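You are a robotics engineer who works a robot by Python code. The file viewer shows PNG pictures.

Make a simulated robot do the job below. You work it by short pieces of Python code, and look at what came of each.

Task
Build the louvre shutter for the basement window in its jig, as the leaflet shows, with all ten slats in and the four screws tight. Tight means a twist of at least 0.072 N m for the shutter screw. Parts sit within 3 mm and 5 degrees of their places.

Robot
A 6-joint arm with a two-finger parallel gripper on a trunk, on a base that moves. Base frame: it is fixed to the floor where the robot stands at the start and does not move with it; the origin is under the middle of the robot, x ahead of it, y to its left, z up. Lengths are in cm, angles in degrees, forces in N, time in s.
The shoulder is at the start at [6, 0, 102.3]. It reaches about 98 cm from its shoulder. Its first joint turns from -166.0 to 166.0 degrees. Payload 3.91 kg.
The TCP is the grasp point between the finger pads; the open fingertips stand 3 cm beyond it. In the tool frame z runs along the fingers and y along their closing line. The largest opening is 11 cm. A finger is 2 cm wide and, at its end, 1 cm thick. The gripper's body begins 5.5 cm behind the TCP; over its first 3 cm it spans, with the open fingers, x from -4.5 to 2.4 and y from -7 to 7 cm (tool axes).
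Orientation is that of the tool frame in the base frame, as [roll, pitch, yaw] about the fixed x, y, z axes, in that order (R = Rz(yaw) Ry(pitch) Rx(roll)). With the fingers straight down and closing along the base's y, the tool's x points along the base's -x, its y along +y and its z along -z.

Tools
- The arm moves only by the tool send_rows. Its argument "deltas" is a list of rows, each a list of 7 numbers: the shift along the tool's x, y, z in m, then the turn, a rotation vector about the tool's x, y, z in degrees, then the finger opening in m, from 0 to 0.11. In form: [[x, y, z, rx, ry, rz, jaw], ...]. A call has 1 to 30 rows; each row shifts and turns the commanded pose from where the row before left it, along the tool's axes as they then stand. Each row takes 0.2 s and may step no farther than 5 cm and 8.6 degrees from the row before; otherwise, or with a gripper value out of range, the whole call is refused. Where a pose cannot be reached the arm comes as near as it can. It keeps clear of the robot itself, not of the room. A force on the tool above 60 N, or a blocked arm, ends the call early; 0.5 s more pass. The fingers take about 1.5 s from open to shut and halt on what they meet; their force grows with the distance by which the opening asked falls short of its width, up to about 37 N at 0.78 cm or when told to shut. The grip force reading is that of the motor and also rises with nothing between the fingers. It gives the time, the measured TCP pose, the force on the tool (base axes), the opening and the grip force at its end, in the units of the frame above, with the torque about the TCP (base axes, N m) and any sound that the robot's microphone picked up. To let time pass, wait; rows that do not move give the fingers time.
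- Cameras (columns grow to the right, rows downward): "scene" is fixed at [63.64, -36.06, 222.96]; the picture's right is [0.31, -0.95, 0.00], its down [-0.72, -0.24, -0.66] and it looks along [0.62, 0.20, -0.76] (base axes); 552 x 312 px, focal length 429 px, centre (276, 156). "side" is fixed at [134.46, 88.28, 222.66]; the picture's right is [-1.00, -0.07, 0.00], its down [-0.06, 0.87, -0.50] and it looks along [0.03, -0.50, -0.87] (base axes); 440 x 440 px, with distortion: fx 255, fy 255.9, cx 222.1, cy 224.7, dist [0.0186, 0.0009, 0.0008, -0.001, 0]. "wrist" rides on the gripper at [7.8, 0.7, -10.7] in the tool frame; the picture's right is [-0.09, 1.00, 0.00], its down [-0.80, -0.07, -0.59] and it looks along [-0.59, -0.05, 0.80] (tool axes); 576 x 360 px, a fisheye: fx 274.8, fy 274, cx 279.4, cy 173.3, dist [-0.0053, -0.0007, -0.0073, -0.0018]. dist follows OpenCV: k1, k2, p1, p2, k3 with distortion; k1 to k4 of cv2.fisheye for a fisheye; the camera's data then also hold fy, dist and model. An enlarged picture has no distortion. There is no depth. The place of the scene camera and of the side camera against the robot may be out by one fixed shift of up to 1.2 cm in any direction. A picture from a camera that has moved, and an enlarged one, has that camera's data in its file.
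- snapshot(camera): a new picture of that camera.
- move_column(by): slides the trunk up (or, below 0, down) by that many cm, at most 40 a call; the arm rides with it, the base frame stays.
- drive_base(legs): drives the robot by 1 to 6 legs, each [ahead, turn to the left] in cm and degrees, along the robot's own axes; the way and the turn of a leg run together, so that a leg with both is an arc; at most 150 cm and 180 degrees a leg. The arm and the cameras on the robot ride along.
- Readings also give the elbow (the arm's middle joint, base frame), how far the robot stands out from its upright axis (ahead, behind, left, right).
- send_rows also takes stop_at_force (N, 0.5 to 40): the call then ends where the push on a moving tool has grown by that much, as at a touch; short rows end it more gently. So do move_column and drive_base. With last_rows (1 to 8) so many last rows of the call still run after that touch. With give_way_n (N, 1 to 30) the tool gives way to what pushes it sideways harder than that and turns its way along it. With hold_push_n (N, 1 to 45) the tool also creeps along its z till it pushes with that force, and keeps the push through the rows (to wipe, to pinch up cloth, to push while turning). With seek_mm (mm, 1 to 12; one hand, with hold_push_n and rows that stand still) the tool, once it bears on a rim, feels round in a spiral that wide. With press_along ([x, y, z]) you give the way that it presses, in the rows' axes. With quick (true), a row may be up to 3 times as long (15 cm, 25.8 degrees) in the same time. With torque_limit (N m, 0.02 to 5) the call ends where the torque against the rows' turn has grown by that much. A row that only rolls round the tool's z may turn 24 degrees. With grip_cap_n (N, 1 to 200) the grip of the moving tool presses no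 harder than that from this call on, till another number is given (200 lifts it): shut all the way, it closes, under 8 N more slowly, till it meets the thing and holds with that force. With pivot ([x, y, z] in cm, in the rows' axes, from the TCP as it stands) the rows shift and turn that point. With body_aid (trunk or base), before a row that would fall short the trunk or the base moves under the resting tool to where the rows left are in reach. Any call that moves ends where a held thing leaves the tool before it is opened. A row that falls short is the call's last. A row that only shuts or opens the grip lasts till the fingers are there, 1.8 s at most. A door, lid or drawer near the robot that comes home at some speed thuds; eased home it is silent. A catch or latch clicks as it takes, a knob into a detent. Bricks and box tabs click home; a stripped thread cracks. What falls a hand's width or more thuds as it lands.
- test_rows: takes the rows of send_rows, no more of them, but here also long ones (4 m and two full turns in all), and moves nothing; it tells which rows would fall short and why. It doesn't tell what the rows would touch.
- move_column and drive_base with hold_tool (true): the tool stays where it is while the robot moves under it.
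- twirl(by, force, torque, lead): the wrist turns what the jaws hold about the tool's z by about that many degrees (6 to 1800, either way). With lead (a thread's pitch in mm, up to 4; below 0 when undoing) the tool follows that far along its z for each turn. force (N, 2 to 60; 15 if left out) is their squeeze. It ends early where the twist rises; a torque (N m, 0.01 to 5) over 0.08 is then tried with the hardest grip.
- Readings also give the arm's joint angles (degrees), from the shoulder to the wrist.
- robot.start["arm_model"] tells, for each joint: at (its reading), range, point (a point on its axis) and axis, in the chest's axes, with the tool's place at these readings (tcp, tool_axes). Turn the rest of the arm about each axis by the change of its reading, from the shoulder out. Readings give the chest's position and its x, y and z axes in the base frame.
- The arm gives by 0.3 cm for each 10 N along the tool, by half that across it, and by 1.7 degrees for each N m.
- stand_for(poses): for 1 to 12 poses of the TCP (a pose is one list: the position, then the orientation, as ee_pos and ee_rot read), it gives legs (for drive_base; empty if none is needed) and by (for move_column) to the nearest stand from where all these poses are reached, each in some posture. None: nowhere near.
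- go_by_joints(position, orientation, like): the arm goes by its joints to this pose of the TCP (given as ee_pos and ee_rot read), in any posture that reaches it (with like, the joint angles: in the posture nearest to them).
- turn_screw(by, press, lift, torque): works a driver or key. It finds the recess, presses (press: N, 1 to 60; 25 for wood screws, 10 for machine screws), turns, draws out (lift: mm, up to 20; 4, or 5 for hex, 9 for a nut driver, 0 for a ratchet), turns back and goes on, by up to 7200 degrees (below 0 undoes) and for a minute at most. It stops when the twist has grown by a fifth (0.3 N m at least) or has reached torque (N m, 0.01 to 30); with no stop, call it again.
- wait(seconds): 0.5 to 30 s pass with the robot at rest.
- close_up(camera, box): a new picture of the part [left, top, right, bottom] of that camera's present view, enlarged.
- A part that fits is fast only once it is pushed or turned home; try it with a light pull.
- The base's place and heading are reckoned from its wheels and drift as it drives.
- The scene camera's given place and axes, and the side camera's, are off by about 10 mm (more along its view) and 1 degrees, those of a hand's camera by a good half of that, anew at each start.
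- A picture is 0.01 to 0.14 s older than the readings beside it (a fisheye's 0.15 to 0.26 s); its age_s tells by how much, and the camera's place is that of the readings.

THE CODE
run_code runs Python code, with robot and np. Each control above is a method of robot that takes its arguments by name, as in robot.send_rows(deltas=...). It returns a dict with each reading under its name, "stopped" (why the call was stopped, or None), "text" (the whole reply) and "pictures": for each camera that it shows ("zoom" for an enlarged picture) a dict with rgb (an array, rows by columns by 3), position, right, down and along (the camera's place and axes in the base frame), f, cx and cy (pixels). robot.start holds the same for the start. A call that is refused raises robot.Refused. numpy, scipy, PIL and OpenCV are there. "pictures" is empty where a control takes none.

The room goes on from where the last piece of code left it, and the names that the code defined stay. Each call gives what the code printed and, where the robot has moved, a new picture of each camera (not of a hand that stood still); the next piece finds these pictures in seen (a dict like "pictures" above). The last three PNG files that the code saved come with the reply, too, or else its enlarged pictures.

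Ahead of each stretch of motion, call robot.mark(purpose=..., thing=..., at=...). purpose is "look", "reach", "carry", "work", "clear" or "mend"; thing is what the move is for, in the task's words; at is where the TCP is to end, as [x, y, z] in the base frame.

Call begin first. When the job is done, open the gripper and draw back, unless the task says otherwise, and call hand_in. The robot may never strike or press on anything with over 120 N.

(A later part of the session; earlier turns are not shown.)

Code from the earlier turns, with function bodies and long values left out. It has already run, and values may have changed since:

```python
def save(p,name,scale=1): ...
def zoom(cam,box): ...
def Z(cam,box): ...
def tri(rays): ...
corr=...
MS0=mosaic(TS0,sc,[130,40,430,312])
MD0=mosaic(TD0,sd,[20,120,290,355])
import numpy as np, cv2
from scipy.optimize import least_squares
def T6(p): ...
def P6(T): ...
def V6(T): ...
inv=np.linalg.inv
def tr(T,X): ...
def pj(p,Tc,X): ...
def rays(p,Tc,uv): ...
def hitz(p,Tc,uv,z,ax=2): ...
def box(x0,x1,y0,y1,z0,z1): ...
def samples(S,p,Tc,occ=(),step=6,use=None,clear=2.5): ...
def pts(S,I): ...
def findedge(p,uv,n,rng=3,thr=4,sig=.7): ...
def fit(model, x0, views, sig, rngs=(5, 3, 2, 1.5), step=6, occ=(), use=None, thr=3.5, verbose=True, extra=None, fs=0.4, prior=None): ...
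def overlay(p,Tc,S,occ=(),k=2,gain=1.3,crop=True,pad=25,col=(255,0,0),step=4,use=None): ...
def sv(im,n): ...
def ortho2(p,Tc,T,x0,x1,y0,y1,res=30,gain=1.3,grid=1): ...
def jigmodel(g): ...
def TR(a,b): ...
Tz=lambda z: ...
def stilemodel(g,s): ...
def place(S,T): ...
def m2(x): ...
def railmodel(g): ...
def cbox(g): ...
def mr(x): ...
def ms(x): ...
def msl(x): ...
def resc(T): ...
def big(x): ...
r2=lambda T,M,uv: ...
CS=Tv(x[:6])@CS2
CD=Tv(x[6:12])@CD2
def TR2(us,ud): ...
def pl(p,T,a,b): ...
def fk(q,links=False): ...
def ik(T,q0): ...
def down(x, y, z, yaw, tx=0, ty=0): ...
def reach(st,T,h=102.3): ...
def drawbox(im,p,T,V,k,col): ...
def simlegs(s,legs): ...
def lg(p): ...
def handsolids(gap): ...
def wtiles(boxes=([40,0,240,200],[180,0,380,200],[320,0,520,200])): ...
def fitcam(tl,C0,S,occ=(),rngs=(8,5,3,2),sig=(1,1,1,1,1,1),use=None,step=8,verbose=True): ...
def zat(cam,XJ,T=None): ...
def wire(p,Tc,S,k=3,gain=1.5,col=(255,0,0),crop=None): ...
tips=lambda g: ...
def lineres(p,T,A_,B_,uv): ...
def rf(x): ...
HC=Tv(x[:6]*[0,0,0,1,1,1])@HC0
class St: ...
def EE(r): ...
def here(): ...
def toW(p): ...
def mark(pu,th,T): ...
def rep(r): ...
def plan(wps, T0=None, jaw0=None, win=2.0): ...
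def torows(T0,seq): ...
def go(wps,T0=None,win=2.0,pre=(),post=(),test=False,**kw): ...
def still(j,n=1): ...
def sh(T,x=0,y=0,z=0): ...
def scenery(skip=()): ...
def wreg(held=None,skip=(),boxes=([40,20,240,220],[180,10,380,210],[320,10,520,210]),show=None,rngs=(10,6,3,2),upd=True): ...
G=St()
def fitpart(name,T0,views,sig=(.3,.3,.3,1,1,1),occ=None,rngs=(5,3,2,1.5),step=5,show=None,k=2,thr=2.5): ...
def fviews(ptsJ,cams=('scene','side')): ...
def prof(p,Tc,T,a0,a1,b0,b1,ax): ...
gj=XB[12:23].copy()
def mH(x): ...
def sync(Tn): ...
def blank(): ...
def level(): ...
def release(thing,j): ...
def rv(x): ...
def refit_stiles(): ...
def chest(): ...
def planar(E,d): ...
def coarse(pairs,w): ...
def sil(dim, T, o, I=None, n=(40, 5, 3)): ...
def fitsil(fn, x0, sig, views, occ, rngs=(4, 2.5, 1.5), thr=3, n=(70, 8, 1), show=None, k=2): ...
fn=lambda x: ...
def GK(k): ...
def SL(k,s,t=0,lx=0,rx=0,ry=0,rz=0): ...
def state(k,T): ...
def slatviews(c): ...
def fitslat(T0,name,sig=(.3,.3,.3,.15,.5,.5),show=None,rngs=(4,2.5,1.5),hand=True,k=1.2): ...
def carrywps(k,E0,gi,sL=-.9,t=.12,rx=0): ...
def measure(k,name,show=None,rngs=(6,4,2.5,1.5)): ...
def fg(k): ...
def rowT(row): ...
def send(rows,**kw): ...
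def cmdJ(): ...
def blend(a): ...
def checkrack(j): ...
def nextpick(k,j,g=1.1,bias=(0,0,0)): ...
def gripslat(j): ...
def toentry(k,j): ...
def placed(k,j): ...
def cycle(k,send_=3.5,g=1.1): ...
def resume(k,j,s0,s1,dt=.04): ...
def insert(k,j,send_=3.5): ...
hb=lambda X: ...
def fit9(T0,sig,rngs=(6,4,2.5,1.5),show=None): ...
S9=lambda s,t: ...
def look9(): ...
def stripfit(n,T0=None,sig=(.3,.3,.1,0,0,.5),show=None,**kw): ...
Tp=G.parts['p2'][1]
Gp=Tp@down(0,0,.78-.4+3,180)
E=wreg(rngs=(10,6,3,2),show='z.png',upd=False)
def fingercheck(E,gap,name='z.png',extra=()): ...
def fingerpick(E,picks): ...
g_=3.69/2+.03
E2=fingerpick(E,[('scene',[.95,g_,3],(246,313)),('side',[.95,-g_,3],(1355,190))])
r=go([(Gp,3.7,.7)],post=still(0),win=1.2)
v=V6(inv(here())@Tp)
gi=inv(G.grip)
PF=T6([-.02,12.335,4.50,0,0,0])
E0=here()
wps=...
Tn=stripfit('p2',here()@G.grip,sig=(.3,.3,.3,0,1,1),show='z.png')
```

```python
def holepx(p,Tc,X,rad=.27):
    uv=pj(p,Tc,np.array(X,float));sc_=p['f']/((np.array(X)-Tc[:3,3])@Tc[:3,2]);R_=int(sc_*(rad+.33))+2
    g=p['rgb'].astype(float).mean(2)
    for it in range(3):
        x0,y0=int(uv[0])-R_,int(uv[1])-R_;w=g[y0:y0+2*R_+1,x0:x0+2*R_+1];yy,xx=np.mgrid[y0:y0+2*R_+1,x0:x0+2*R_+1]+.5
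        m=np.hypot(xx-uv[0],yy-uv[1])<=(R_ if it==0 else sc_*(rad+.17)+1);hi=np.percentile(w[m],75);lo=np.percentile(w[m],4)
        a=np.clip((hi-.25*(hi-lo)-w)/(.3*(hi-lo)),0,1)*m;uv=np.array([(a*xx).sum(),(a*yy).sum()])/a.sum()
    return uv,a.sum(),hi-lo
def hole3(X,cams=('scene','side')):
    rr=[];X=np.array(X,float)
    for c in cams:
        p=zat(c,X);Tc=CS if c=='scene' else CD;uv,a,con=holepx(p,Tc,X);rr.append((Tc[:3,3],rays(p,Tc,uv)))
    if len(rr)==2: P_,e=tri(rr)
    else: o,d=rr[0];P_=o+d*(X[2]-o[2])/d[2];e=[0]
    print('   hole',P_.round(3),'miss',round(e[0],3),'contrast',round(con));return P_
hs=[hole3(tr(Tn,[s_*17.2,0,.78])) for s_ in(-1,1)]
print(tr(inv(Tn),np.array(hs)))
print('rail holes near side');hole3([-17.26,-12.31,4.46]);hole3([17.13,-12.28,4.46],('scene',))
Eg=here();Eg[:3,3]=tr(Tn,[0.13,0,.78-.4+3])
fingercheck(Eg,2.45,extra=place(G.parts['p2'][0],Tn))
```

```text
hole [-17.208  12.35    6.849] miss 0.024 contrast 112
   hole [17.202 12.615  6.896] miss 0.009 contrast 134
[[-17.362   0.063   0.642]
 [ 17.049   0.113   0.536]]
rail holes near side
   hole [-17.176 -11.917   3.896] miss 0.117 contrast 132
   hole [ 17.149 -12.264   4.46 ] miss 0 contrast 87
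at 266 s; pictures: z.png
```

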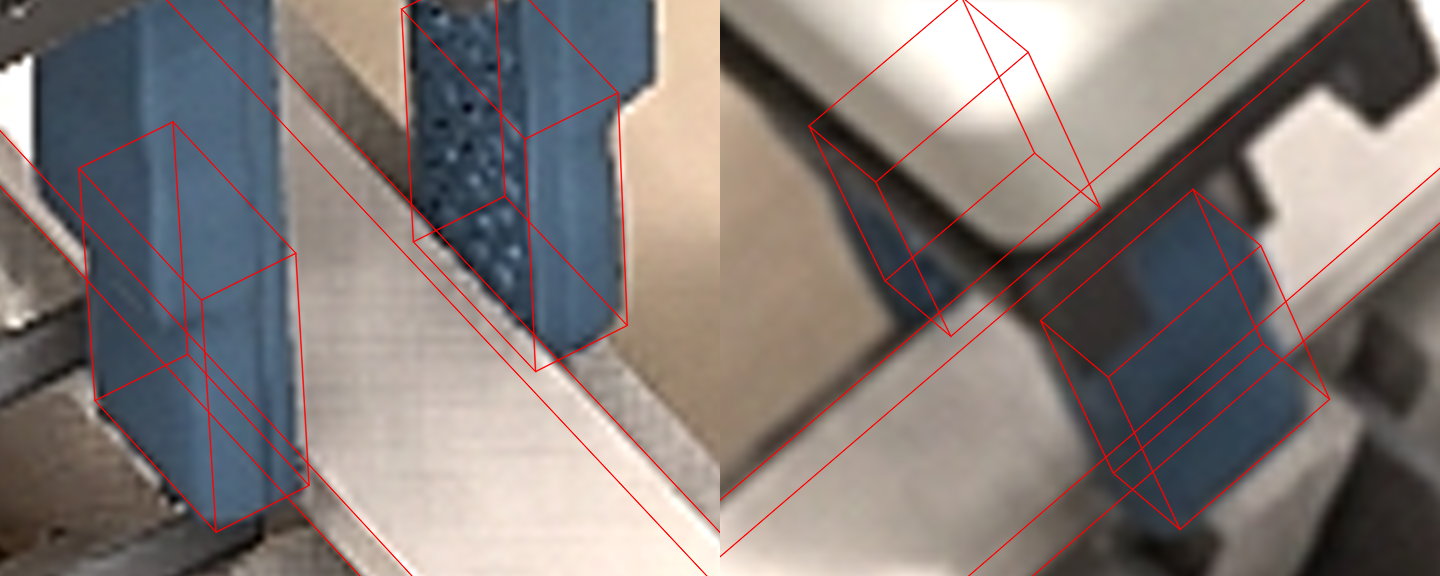

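```python
def fromholes(hs,roll=0):
    a,b=hs;d=b-a;T=T6([0,0,0,roll,-np.degrees(np.arctan2(d[2],np.hypot(d[0],d[1]))),np.degrees(np.arctan2(d[1],d[0]))]);T[:3,3]=(a+b)/2-T[:3,:3]@[0,0,.78];return T
Th=fromholes(hs,.3);print(P6(Th))
Tn2=stripfit('p2',Th,sig=(.3,.3,.3,0,1,1),rngs=(1.5,1.2))
def ends(T,m,name='z.png'):
    rows=[]
    for cam,Tc,hw,k in(('scene',CS,40,5),('side',CD,25,8)):
        ims=[]
        for s_ in(-1,1):
            c=tr(T,[s_*18,0,.5]);p_=zat(cam,c);uv=pj(p_,Tc,c).round();im=wire(p_,Tc,[],k,1.25)
            I,u_,n=samples(place(m,T),p_,Tc,step=2,clear=0)
            for q in u_: cv2.circle(im,(int(q[0]*k),int(q[1]*k)),1,(255,0,0),-1)
            ims.append(im[int((uv[1]-hw)*k):int((uv[1]+hw)*k),int((uv[0]-hw)*k):int((uv[0]+hw)*k)])
        rows+=ims
    sv(np.hstack(rows),name)
ends(Tn2,G.parts['p2'][0])
```

```text
[-0.002 12.487  6.093  0.3   -0.079  0.442]
  (samples, inliers, med): [(92, 90, 0.2), (135, 132, 0.25), (146, 144, 0.14), (136, 136, 0.1)]
  part p2 d [-0.     0.01  -0.005  0.    -0.065 -0.031] sd [0.021 0.015 0.027 0.    0.05  0.029] -> [-0.003 12.497  6.088  0.3   -0.145  0.41 ]
at 266 s; pictures: z.png
```

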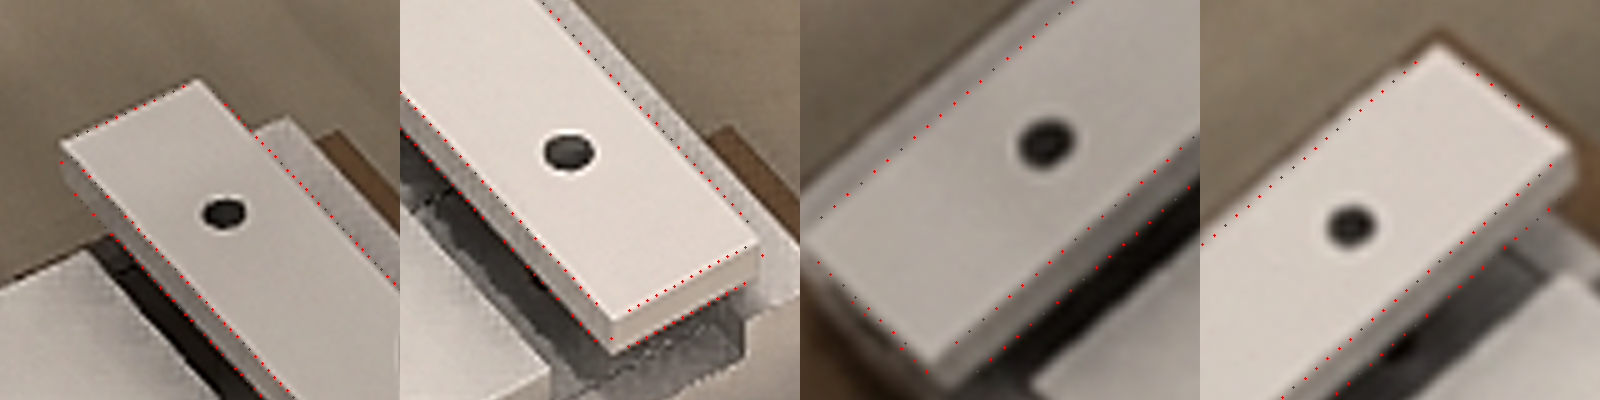

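```python
def striphole(T0):
    hs=[hole3(tr(T0,[s_*17.2,0,.78])) for s_ in(-1,1)];T=fromholes(hs,P6(T0)[3]);print('  strip',P6(T).round(3));return T
Tn=Tn2;G.grip=inv(here())@Tn;gi=inv(G.grip)
PF=T6([0,12.335,4.5,.3,0,.02])
r=go([(sh(PF,z=1.25)@gi,0,.2,.25),(sh(PF,z=.98)@gi,0,.2)],win=1)
Tn=striphole(here()@G.grip);blank()
```

```text
t 267.2 J [  0.19  12.28   9.03 179.6    0.2  179.88] F [-0.   0.4 -0.4] M [-0.02  0.01 -0.01] gap 2.42 37.0 q [-20, 25, 0, 115, 0, 40, 109] cz 102.35 {}
   reading-cmd (tool) [-0.01  0.15 -0.08 -0.4  -0.14 -0.27]
   hole [-17.196  12.355   6.269] miss 0.004 contrast 110
   hole [17.212 12.334  6.316] miss 0.013 contrast 137
  strip [ 0.009 12.349  5.513  0.3   -0.079 -0.034]
at 267 s; pictures: scene, wrist, side, z.png
```

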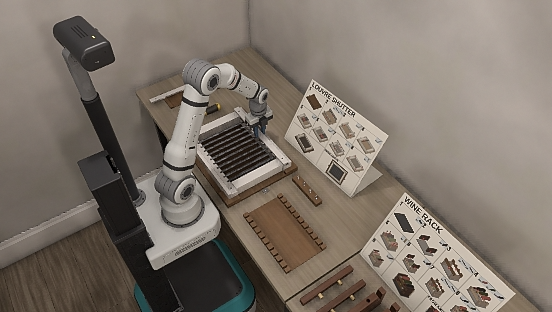

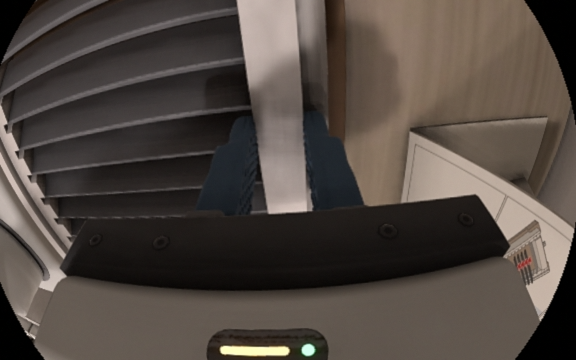

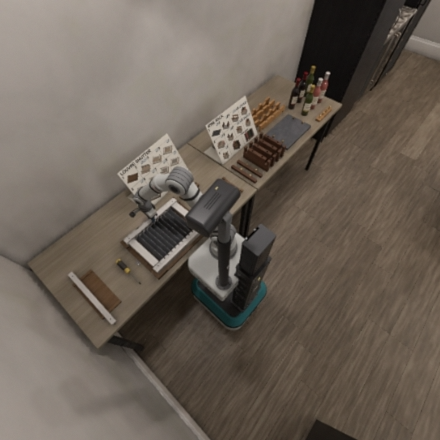

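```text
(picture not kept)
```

```python
G.grip=inv(here())@Tn;E0=here()
r=go([(sh(E0,y=-.015,z=-.66),0,.2)],win=1,stop_at_force=4)
Tn=striphole(here()@G.grip);blank()
```

```text
t 268.8 J [  0.03  12.36   8.5  179.5    0.1  179.88] F [ 0.5 -0.5  0.4] M [0.   0.03 0.02] gap 2.42 37.3 q [-20, 25, 0, 115, 0, 40, 109] cz 102.35 {'stopped': "stopped in row 5: the force on the tool changed by as much as was asked; the commanded pose now lies on the row's line, as far along as the tool got"}
   reading-cmd (tool) [ 0.  0.  0. -0. -0.  0.]
   hole [-17.208  12.402   5.799] miss 0.0 contrast 112
   hole [17.195 12.406  5.784] miss 0.01 contrast 140
  strip [-0.007 12.409  5.011  0.4    0.024  0.006]
at 269 s; pictures: scene, wrist, side, z.png
```

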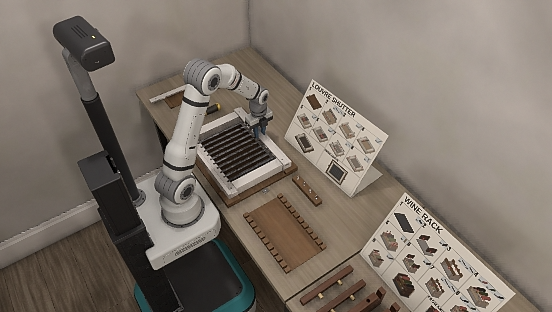

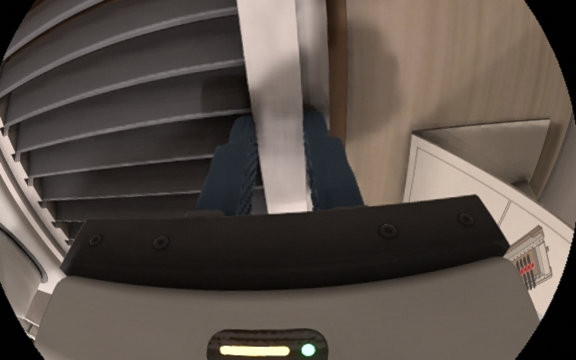

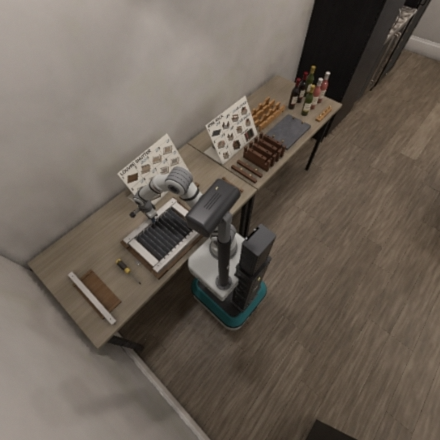

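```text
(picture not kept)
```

```python
G.grip=inv(here())@Tn;E0=here()
r=go([(sh(E0,y=-.07),0,.05)],win=.5)
Tn=striphole(here()@G.grip)
assert abs(Tn[1,3]-12.34)<.08
release('cover strip',3.2)
Tn=striphole(sh(Tn,z=4.5-Tn[2,3]));G.parts['p2']=(G.parts['p2'][0],Tn)
Tp=stripfit('p1');G.parts['p1']=(G.parts['p1'][0],Tp);Gp=Tp@down(-1.0,0,.78-.36+3,180);print(P6(Gp),reach(chest(),Gp),reach(chest(),sh(Gp,z=4)))
E0=here()
wps=[(sh(E0,z=4.5),3.3,2),(sh(Gp,x=12,y=1,z=9),3.8,3.4,7),(sh(Gp,x=1.5,z=4),3.8,2.5),(sh(Gp,z=1.5),3.8,1.1)]
go(wps,test=True)
mark('reach','cover strip',Gp)
go(wps)
fingercheck(here(),3.8)
```

```text
t 269.5 J [  0.15  12.16   8.5  179.5    0.1  179.88] F [ 0.9 -0.6  0.4] M [ 0.03  0.01 -0.01] gap 2.42 37.0 q [-20, 25, 0, 115, 0, 39, 109] cz 102.35 {}
   reading-cmd (tool) [-0.12 -0.13 -0.   -0.   -0.    0.  ]
   hole [-17.184  12.289   5.804] miss 0.004 contrast 116
   hole [17.224 12.274  5.792] miss 0.011 contrast 135
  strip [ 0.02  12.287  5.018  0.4    0.02  -0.026]
t 270.0 J [  0.16  12.17   8.51 179.8    0.   179.78] F [-0.6  0.2  0.5] M [-0.02 -0.02  0.02] gap 3.21 0.1 q [-20, 25, 0, 115, 0, 40, 109] cz 102.35 {'mean force': [-0.41, -0.07, 0.83]}
   reading-cmd (tool) [-0.12 -0.12 -0.01  0.3   0.1   0.1 ]
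   hole [-17.189  12.286   5.288] miss 0.0 contrast 111
   hole [17.218 12.265  5.315] miss 0.011 contrast 140
  strip [ 0.015 12.281  4.522  0.4   -0.045 -0.034]
  (samples, inliers, med): [(232, 143, 0.17), (233, 99, 0.19), (84, 84, 0.04), (74, 74, 0.04)]
  part p1 d [ 0.001 -0.     0.002  0.     0.     0.009] sd [0.012 0.004 0.006 0.    0.    0.016] -> [-52.016   3.007   0.877   0.      0.     90.011]
[-52.016   2.007   4.297 180.      0.    -89.989] (array([-64.,  70.,   0.,  34.,   0.,  76.,  63.]), np.float64(0.0), np.float64(75.8)) (array([-64.,  68.,   0.,  32.,   0.,  80.,  63.]), np.float64(0.0), np.float64(76.1))
25 rows; every row is in reach
t 275.5 J [ -52.17    2.      5.65 -179.8    -0.1   -89.82] F [-0.5  0.4 -0.1] M [ 0.01  0.01 -0.01] gap 3.72 0.1 q [-64, 70, 0, 33, 0, 77, 63] cz 102.35 {}
   reading-cmd (tool) [ 0.05  0.05 -0.    0.1   0.4  -0.07]
at 275 s; pictures: scene, wrist, side, z.png
```

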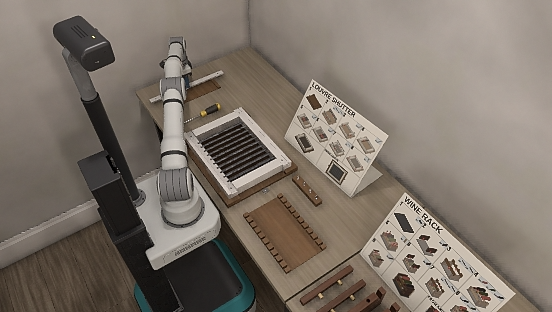

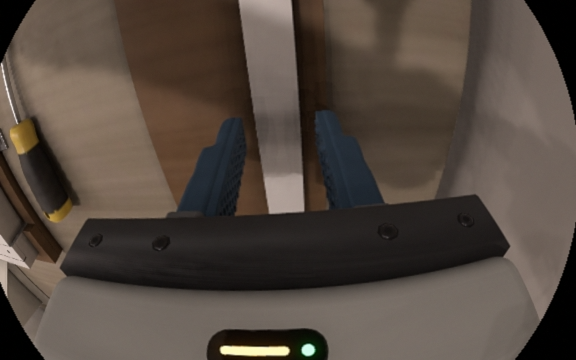

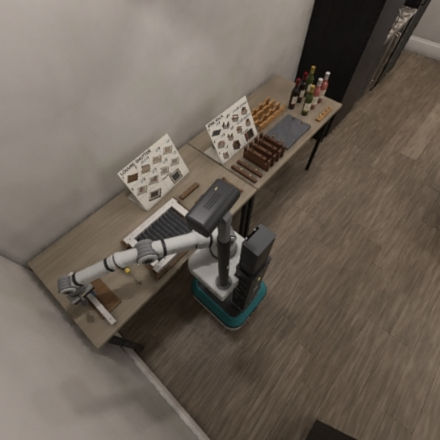

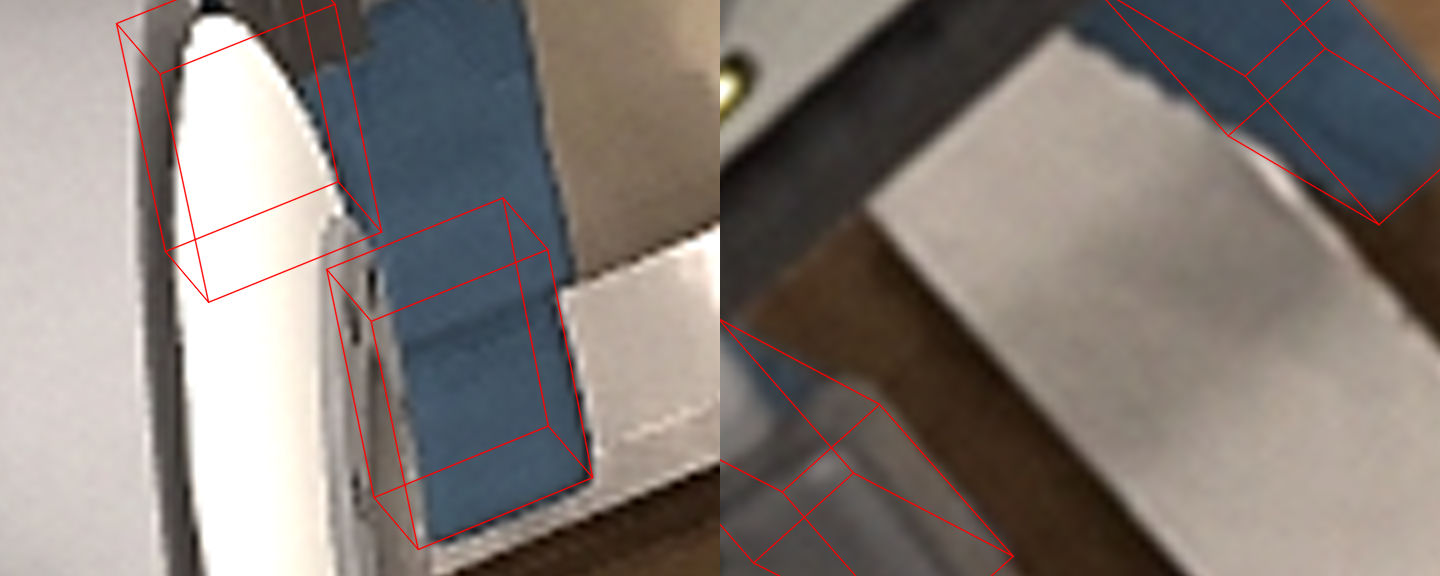

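```python
Gp=sh(Gp,z=.04)
r=go([(Gp,3.8,.6)],post=still(0),win=1.2);assert 2.3<r['finger_gap']<2.7
G.grip=inv(here())@Tp;print(V6(G.grip));G.grip[1,3]=0;gi=inv(G.grip)
PN=T6([-.03,-12.31,4.5,0,0,0])
mark('carry','cover strip',PN@gi);E0=here()
# lift and swing towards the jig, then the base backs
mid=T6([-12,-1.3,9.5,0,0,14])@gi
go([(sh(E0,x=.7,z=4),0,1.8),(sh(E0,x=4,z=8.5),0,2.6),(mid,0,3.3,6)])
r=rep(robot.drive_base(legs=[[-11,0]]));G.cmd=EE(r);G.stand=3;print(chest())
Tn=striphole(here()@G.grip);blank()
```

```text
t 277.2 J [-51.91   1.99   4.41 179.9    0.3  -89.92] F [ 1.3  0.6 -0. ] M [-0.02  0.01  0.03] gap 2.41 37.0 q [-64, 69, 0, 36, 0, 74, 63] cz 102.35 {}
   reading-cmd (tool) [ 0.08 -0.06 -0.07 -0.    0.1  -0.14]
[  -1.002    0.099    3.535    0.108 -179.7     -0.157]
t 281.7 J [ -12.98   -1.61   13.05 -180.      0.2  -166.22] F [ 1.2  0.6 -0.5] M [ 0.01  0.04 -0.  ] gap 2.41 36.4 q [-43, 15, 0, 122, 0, 43, 119] cz 102.35 {}
   reading-cmd (tool) [-0.06 -0.04 -0.1   0.2   0.12  0.15]
t 283.1 J [ -13.17  -12.87   13.06 -180.      0.2  -166.12] F [ 0.  -0.4 -0.7] M [ 0.01 -0.   -0.03] gap 2.41 37.0 q [-43, 15, 0, 122, 0, 43, 119] cz 102.29 {}
[ 14.965 -49.601  89.135]
   hole [-28.992 -16.443  10.362] miss 0.021 contrast 115
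   hole [ 4.407 -8.217 10.275] miss 0.0 contrast 144
  strip [-12.294 -12.332   9.539  -0.1     0.146  13.837]
at 283 s; pictures: scene, wrist, side, z.png
```

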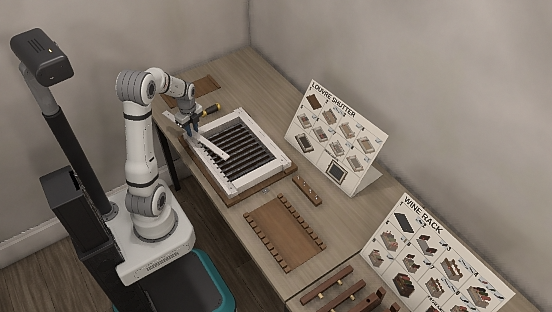

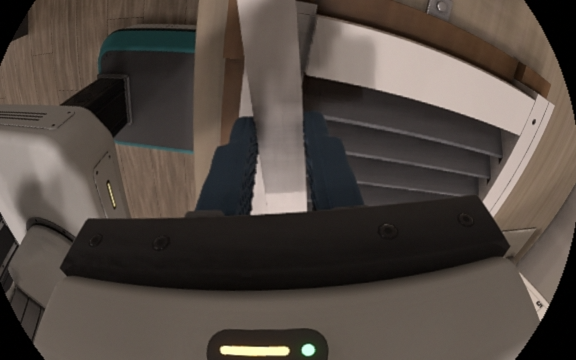

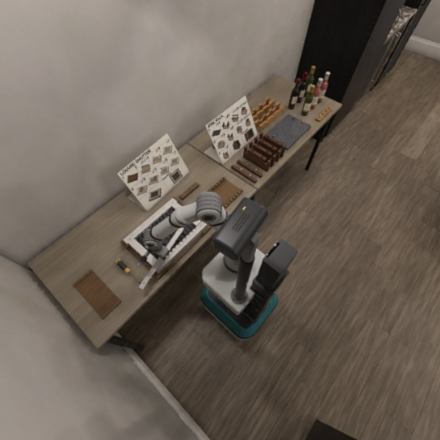

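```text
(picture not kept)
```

```python
G.TWJ=EE(G.r)@inv(sh(here(),*(Tn[:3,3]-(here()@G.grip)[:3,3])));G.grip=inv(here())@Tn;gi=inv(G.grip)
PN=T6([-.045,-12.30,4.5,0,0,.03])
go([(sh(PN,x=-1,z=4.2)@gi,0,2.8,5),(sh(PN,z=3.4)@gi,0,1.5),(sh(PN,z=1.5)@gi,0,.8)],win=1.6)
Tn=striphole(here()@G.grip);blank()
```

```text
t 285.2 J [ -1.17 -12.1    9.48 179.7    0.3  179.98] F [-0.  -0.1  0.1] M [ 0.04  0.   -0.02] gap 2.41 37.4 q [-28, 12, 0, 135, -1, 33, 118] cz 102.36 {}
   reading-cmd (tool) [ 0.1   0.21  0.05 -0.2   0.05  0.09]
   hole [-17.287 -12.206   6.694] miss 0.021 contrast 127
   hole [ 17.107 -12.234   6.705] miss 0.005 contrast 142
  strip [ -0.089 -12.217   5.919   0.2    -0.019  -0.047]
at 285 s; pictures: scene, wrist, side, z.png
```

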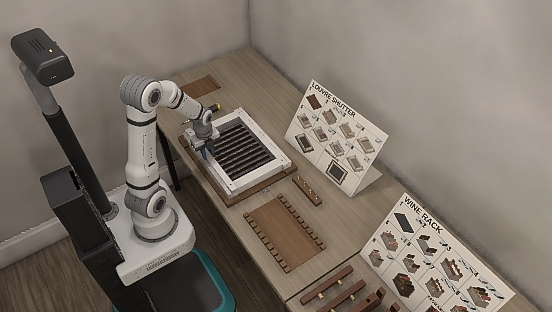

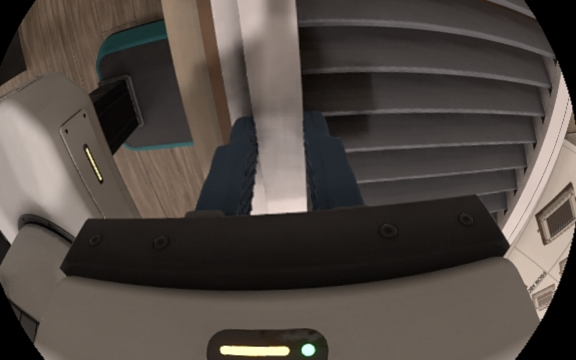

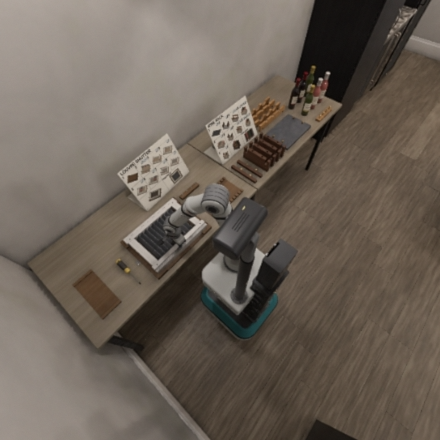

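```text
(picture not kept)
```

```python
G.grip=inv(here())@Tn;gi=inv(G.grip)
r=go([(T6([-.045,-12.325,5.45,.2,0,.03])@gi,0,.18,.2)],win=1)
Tn=striphole(here()@G.grip);G.grip=inv(here())@Tn;blank()
e=tr(Tn,[[-17.2,0,0],[17.2,0,0]])[:,1];print(e)
if np.all(abs(e+12.315)<.06):
    r=go([(sh(here(),x=.5*(-.045-Tn[0,3]),y=-.02,z=4.97-Tn[2,3]),0,.18)],win=1,stop_at_force=4)
    Tn=striphole(here()@G.grip)
```

```text
t 286.3 J [ -1.03 -12.29   8.99 179.7    0.2  179.98] F [0.2 0.3 0.6] M [ 0.01 -0.04 -0.02] gap 2.41 37.3 q [-28, 12, 0, 136, -1, 32, 118] cz 102.36 {}
   reading-cmd (tool) [ 0.    0.13  0.07 -0.2   0.13  0.17]
   hole [-17.192 -12.422   6.217] miss 0.001 contrast 127
   hole [ 17.214 -12.425   6.218] miss 0.002 contrast 144
  strip [  0.011 -12.421   5.437   0.2    -0.001  -0.006]
[-12.419 -12.423]
at 286 s; pictures: scene, wrist, side, z.png
```

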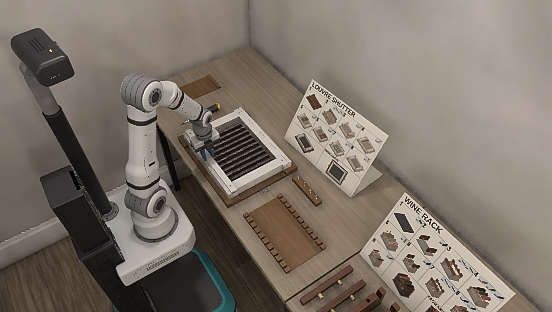

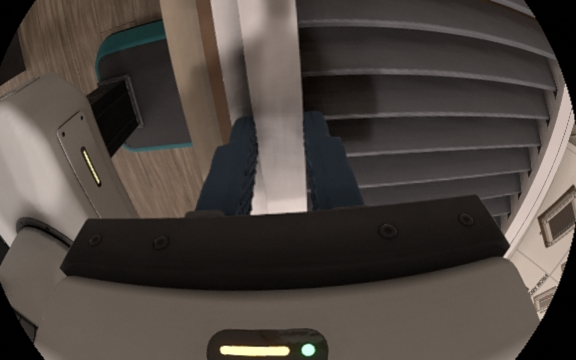

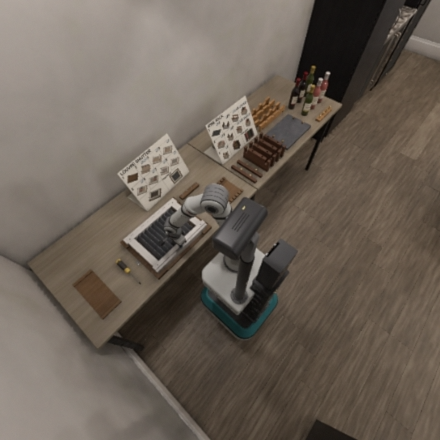

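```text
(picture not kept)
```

```python
E0=here()
r=go([(sh(E0,x=-.025,y=.07,z=-.06),0,.05),(sh(E0,x=-.025,y=.07,z=-.46),0,.14)],win=1,stop_at_force=3.5)
Tn=striphole(here()@G.grip);G.grip=inv(here())@Tn;blank()
```

```text
t 287.7 J [ -1.06 -12.26   8.56 179.7    0.3  179.98] F [-0.8 -0.7 -0.4] M [ 0.    0.01 -0.03] gap 2.41 37.1 q [-28, 13, 0, 136, -1, 31, 118] cz 102.36 {}
   reading-cmd (tool) [ 0.01  0.09  0.04 -0.2   0.03  0.17]
   hole [-17.227 -12.263   5.845] miss 0.001 contrast 129
   hole [ 17.18  -12.268   5.863] miss 0.0 contrast 142
  strip [ -0.023 -12.263   5.074   0.2    -0.03   -0.008]
at 288 s; pictures: scene, wrist, side, z.png
```

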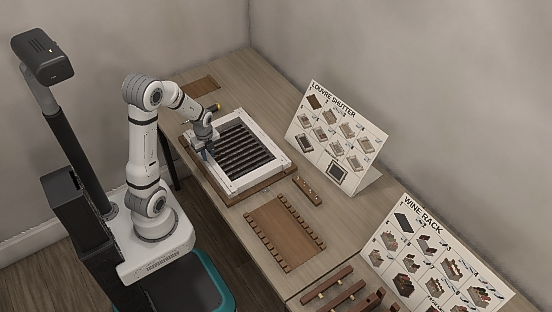

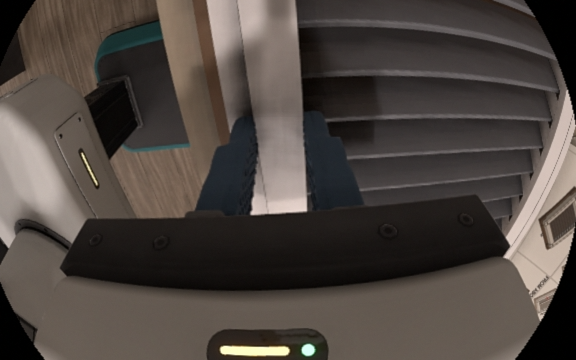

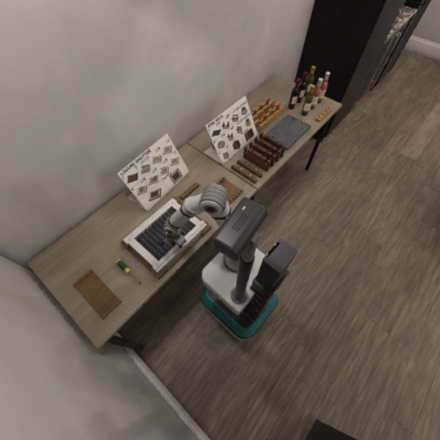

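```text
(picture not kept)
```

```python
E0=here()
r=go([(sh(E0,y=-.025,z=-.08),0,.08)],win=.5)
release('cover strip',3.2)
Tn=striphole(sh(Tn,z=4.52-Tn[2,3]));G.parts['p1']=(G.parts['p1'][0],Tn)
SCR=[np.array([26.95+4.007*i,13.52,3.7]) for i in range(4)]
Gs=down(*SCR[0][:2],6.3,-90)
mark('reach','screw',Gs);E0=here()
go([(sh(E0,z=4),3.2,2),(sh(Gs,x=-2,y=-2,z=6),2.4,3.3,7),(sh(Gs,z=4),2.4,2),(sh(Gs,z=2.0),2.4,1)])
E=wreg(rngs=(8,5,3,2),show='a.png',upd=False)
wz=zoom('wrist',[232,60,328,156]);save(wz,'z.png',1.5)
```

```text
t 288.4 J [ -1.04 -12.15   8.61 179.7    0.3  179.98] F [-0.8  0.5 -0.7] M [-0.02 -0.03  0.02] gap 2.41 37.0 q [-29, 13, 0, 136, -1, 31, 118] cz 102.36 {}
   reading-cmd (tool) [-0.    0.23 -0.09 -0.2   0.03  0.17]
t 289.2 J [ -1.05 -12.11   8.61 179.7    0.2  179.98] F [0.8 0.4 0.1] M [-0.    0.   -0.03] gap 3.22 0.1 q [-28, 13, 0, 136, -1, 31, 118] cz 102.36 {'mean force': [0.28, -0.39, 0.41]}
   reading-cmd (tool) [ 0.01  0.26 -0.09 -0.2   0.13  0.17]
   hole [-17.285 -12.304   5.273] miss 0.01 contrast 122
   hole [ 17.11  -12.304   5.285] miss 0.002 contrast 142
  strip [ -0.087 -12.301   4.499   0.2    -0.02    0.001]
t 293.7 J [ 26.87  13.4    8.07 179.9    0.   -90.02] F [-0.3  0.4  0.5] M [-0.03 -0.03 -0.03] gap 2.43 0.0 q [11, 38, 0, 93, 0, 49, -12] cz 102.36 {}
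   reading-cmd (tool) [-0.05  0.01  0.11 -0.23 -0.2   0.19]
  (samples, inliers, med): [(0, 0, None), (145, 107, 0.45), (906, 642, 0.45)]
  wreg shift [ 0.203 -0.039  0.101] turn [-0.21  0.19  0.11] sd [0.003 0.01  0.008 0.035 0.015 0.014] -> [ 27.07  13.36   8.17 179.71  -0.21 -89.91]
at 294 s; pictures: scene, wrist, side, a.png, z.png
```

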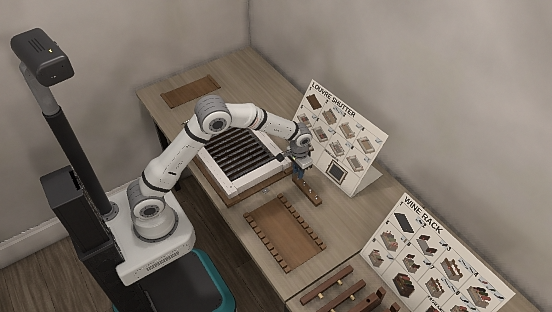

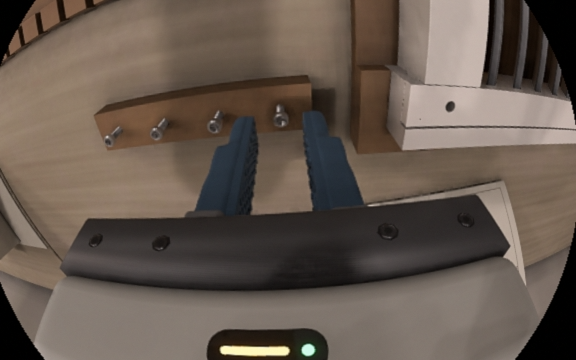

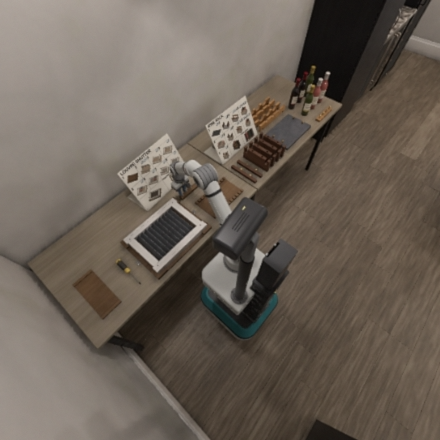

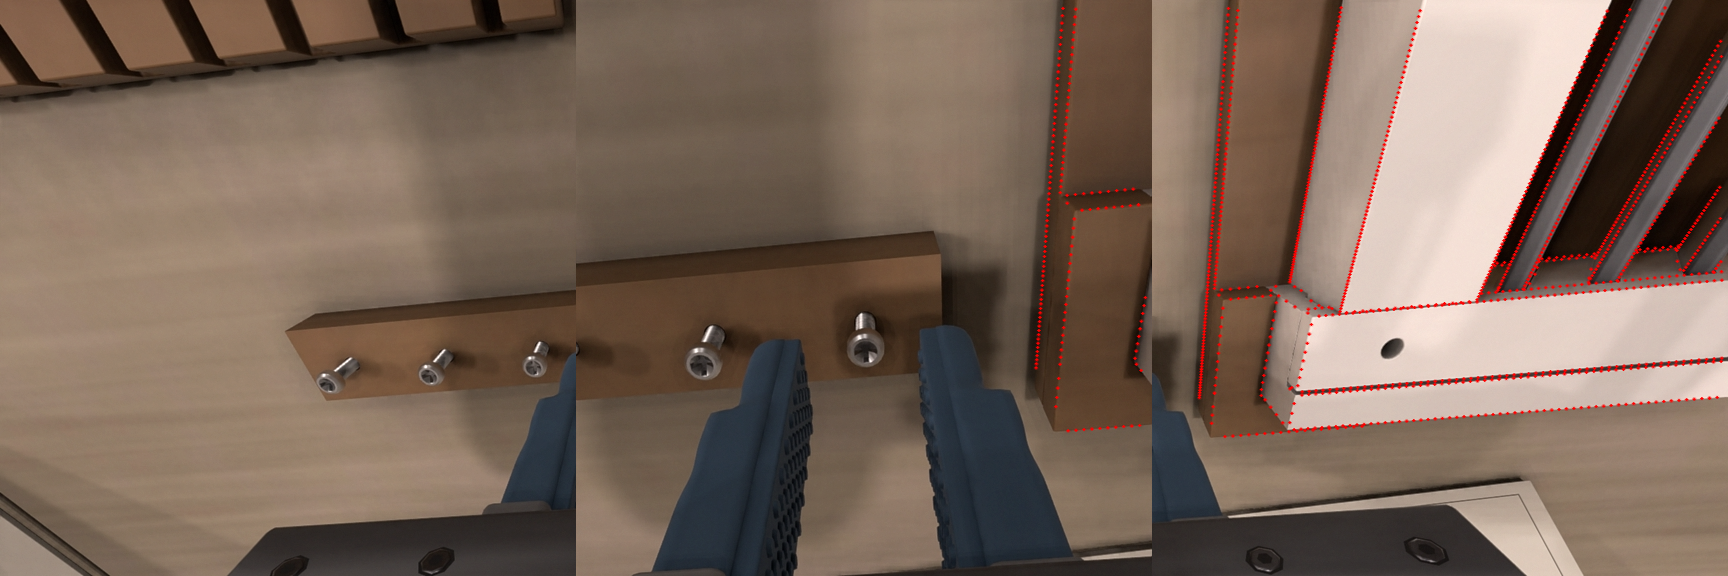

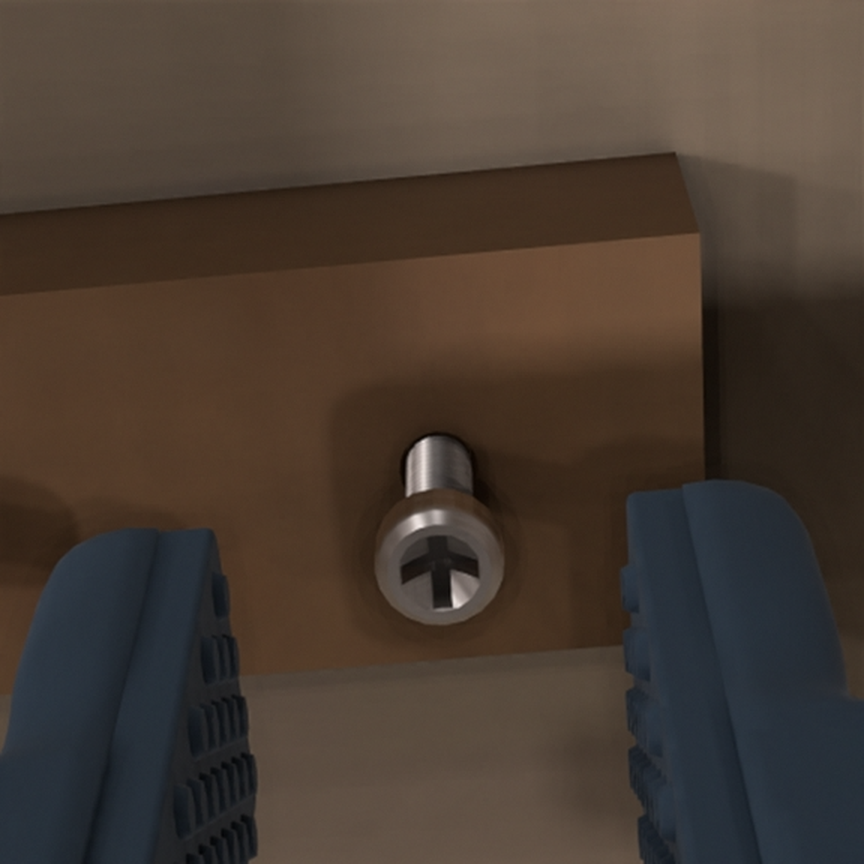

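```python
Cw_=G.C;print(wz['f'])
def circ(c,r,ax=np.eye(3),n=40):
    a=np.linspace(0,2*np.pi,n,endpoint=False);return np.array(c)+r*(np.outer(np.cos(a),ax[:,0])+np.outer(np.sin(a),ax[:,1]))
hs=[]
for i,(a,b) in enumerate([corr['sc%d'%j] for j in(1,2,3,4)]):
    hs.append(tri([(T[:3,3],rays(Z(cam,q[0]),T,np.array(q[1:])/2.5)) for cam,T,q in(('scene',CS,a),('side',CD,b))])[0])
print(np.array(hs))
for z in(3.55,3.7,3.85): print(z,hitz(wz,Cw_,np.array([[440,570],[375,562],[504,556],[441,625]])/1.5,z))
for z in(1.6,1.8,2.0): print(z,hitz(wz,Cw_,np.array([[437,466],[404,466],[471,462],[698,233],[676,153]])/1.5,z).round(2).tolist())
xx,s=fit(lambda x:[box(x[0],x[1],x[2],x[3],-.1,x[4])],[24.95,41,11.9,15.1,1.8],[(MS0,CS),(MD0,CD)],[.3]*5,rngs=(5,3,2,1.5),step=4);print(xx);BLK=box(*xx[:4],-.1,xx[4])
fingercheck(E,2.43,'a.png')
p_=Z('scene',C_ if 0 else [255,165,347,217]);uv=pj(p_,CS,hs[1]).round();sv(wire(p_,CS,[],14,1.4,crop=(uv[0]-20,uv[1]-14,uv[0]+20,uv[1]+28)),'z.png')
for z in(3.85,3.7,3.55,3.4,1.8): print(z,((pj(p_,CS,[hs[1][0],hs[1][1],z])-(uv-[20,14]))*14).round())
print('px per cm',14*p_['f']/((hs[1]-CS[:3,3])@CS[:3,2]))
```

```text
1511.5
[[26.927 13.539  3.61 ]
 [30.949 13.506  3.658]
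 [34.933 13.532  3.664]
 [38.949 13.534  3.66 ]]
3.55 [[27.018 13.565  3.55 ]
 [27.464 13.464  3.55 ]
 [26.565 13.5    3.55 ]
 [27.047 13.989  3.55 ]]
3.7 [[27.013 13.495  3.7  ]
 [27.455 13.394  3.7  ]
 [26.564 13.43   3.7  ]
 [27.042 13.914  3.7  ]]
3.85 [[27.008 13.424  3.85 ]
 [27.445 13.325  3.85 ]
 [26.564 13.36   3.85 ]
 [27.036 13.839  3.85 ]]
1.6 [[27.03, 13.62, 1.6], [27.28, 13.59, 1.6], [26.77, 13.61, 1.6], [25.0, 12.01, 1.6], [25.14, 11.43, 1.6]]
1.8 [[27.03, 13.53, 1.8], [27.28, 13.51, 1.8], [26.77, 13.52, 1.8], [25.01, 11.95, 1.8], [25.16, 11.38, 1.8]]
2.0 [[27.02, 13.45, 2.0], [27.27, 13.43, 2.0], [26.76, 13.44, 2.0], [25.03, 11.88, 2.0], [25.17, 11.32, 2.0]]
  (samples, inliers, med): [(188, 183, 0.02), (108, 104, 0.11)]
[24.977 40.982 11.927 15.136  1.877]
3.85 [279. 167.]
3.7 [278. 186.]
3.55 [276. 205.]
3.4 [275. 224.]
1.8 [258. 424.]
px per cm 208.93544945411057
at 294 s; pictures: a.png, z.png
```

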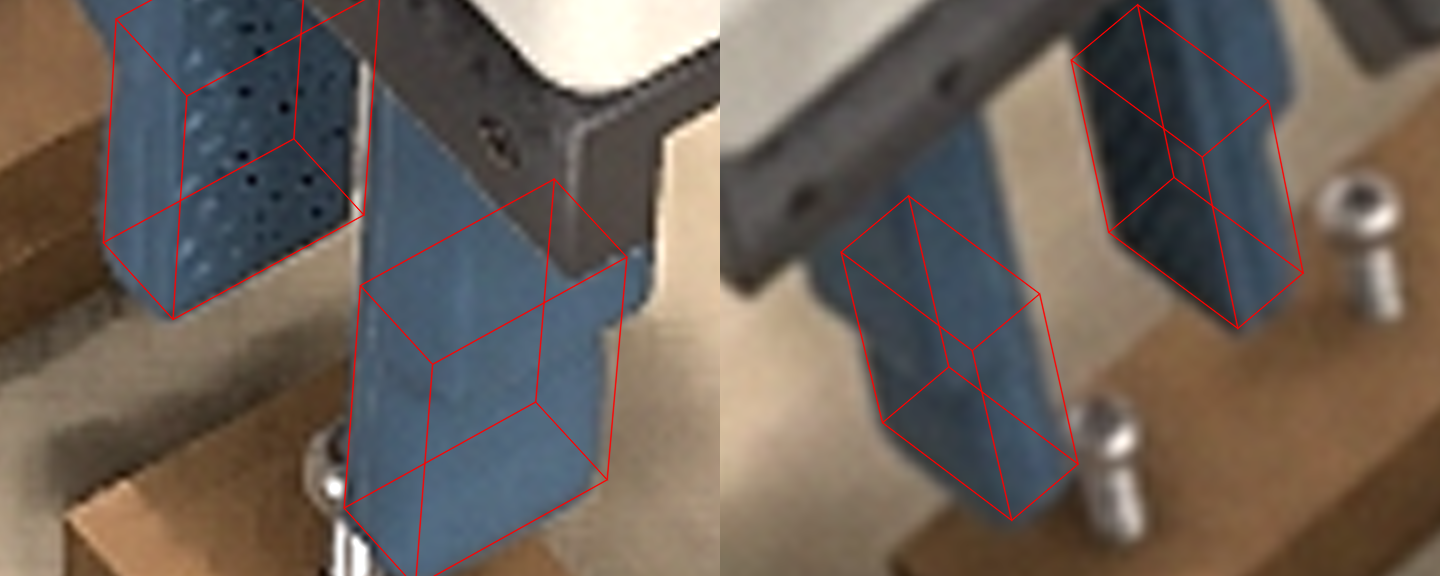

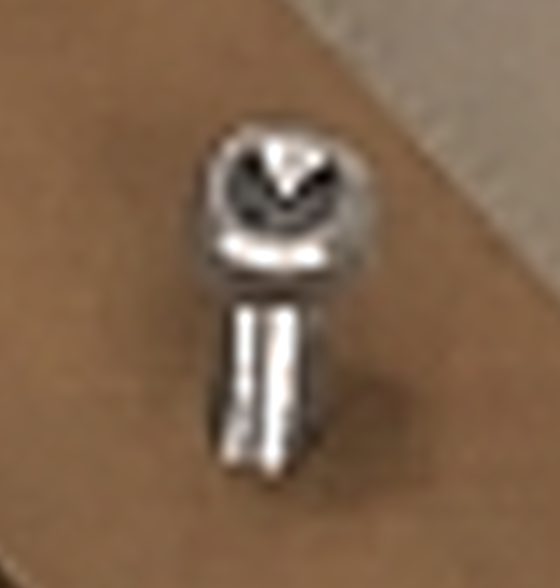

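```python
gj[0:2]=[22,17];SJ=jigmodel(gj);SJ[0][:4,2]=-.1
G.parts['blk']=([BLK],np.eye(4))
E=wreg(rngs=(4,3,2))
hz=zoom('wrist',[402,58,498,154]);uv,a,con=holepx(hz,G.C,[17.22,12.27,5.3],.3);print('hole',hitz(hz,G.C,uv,5.3))
sv(ortho2(hz,G.C,Tz(5.3),16.4,18,11.5,13.1,300,1.5,.2),'a.png')
wz=zoom('wrist',[232,60,328,156]);hp=hitz(wz,G.C,np.array([440,570])/1.5,3.7);print('head',hp,'in tool',tr(inv(E),hp))
Gs=down(hp[0],hp[1]+.02,6.12,-90);Gs[:3,:3]=E[:3,:3]
r=go([(Gs,2.4,.8)],win=1.2)
wz=zoom('wrist',[232,75,328,171]);im=wire(wz,here()@HC,place(tips(2.4),here()),1,1.5)
for q in pj(wz,HC,circ([0,0,2.42],.46)): cv2.circle(im,(int(q[0]),int(q[1])),1,(0,255,0),-1)
sv(im,'z.png')
```

```text
(samples, inliers, med): [(84, 77, 0.1), (248, 207, 0.25), (906, 649, 0.3)]
  wreg shift [ 0.214 -0.032  0.123] turn [-0.3   0.14  0.12] sd [0.003 0.008 0.006 0.029 0.012 0.008] -> [ 27.08  13.36   8.19 179.76  -0.3  -89.9 ]
hole [17.25  12.251  5.3  ]
head [27.028 13.505  3.7  ] in tool [-0.165  0.034  4.492]
t 294.8 J [ 26.98  13.52   6.   179.76  -0.3  -89.9 ] F [-0.8 -0.2  0.7] M [-0.   -0.   -0.01] gap 2.43 0.1 q [11, 40, 0, 93, 0, 47, -12] cz 102.36 {}
   reading-cmd (tool) [-0.06  0.07  0.23 -0.23 -0.2   0.19]
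at 295 s; pictures: scene, wrist, side, a.png, z.png
```

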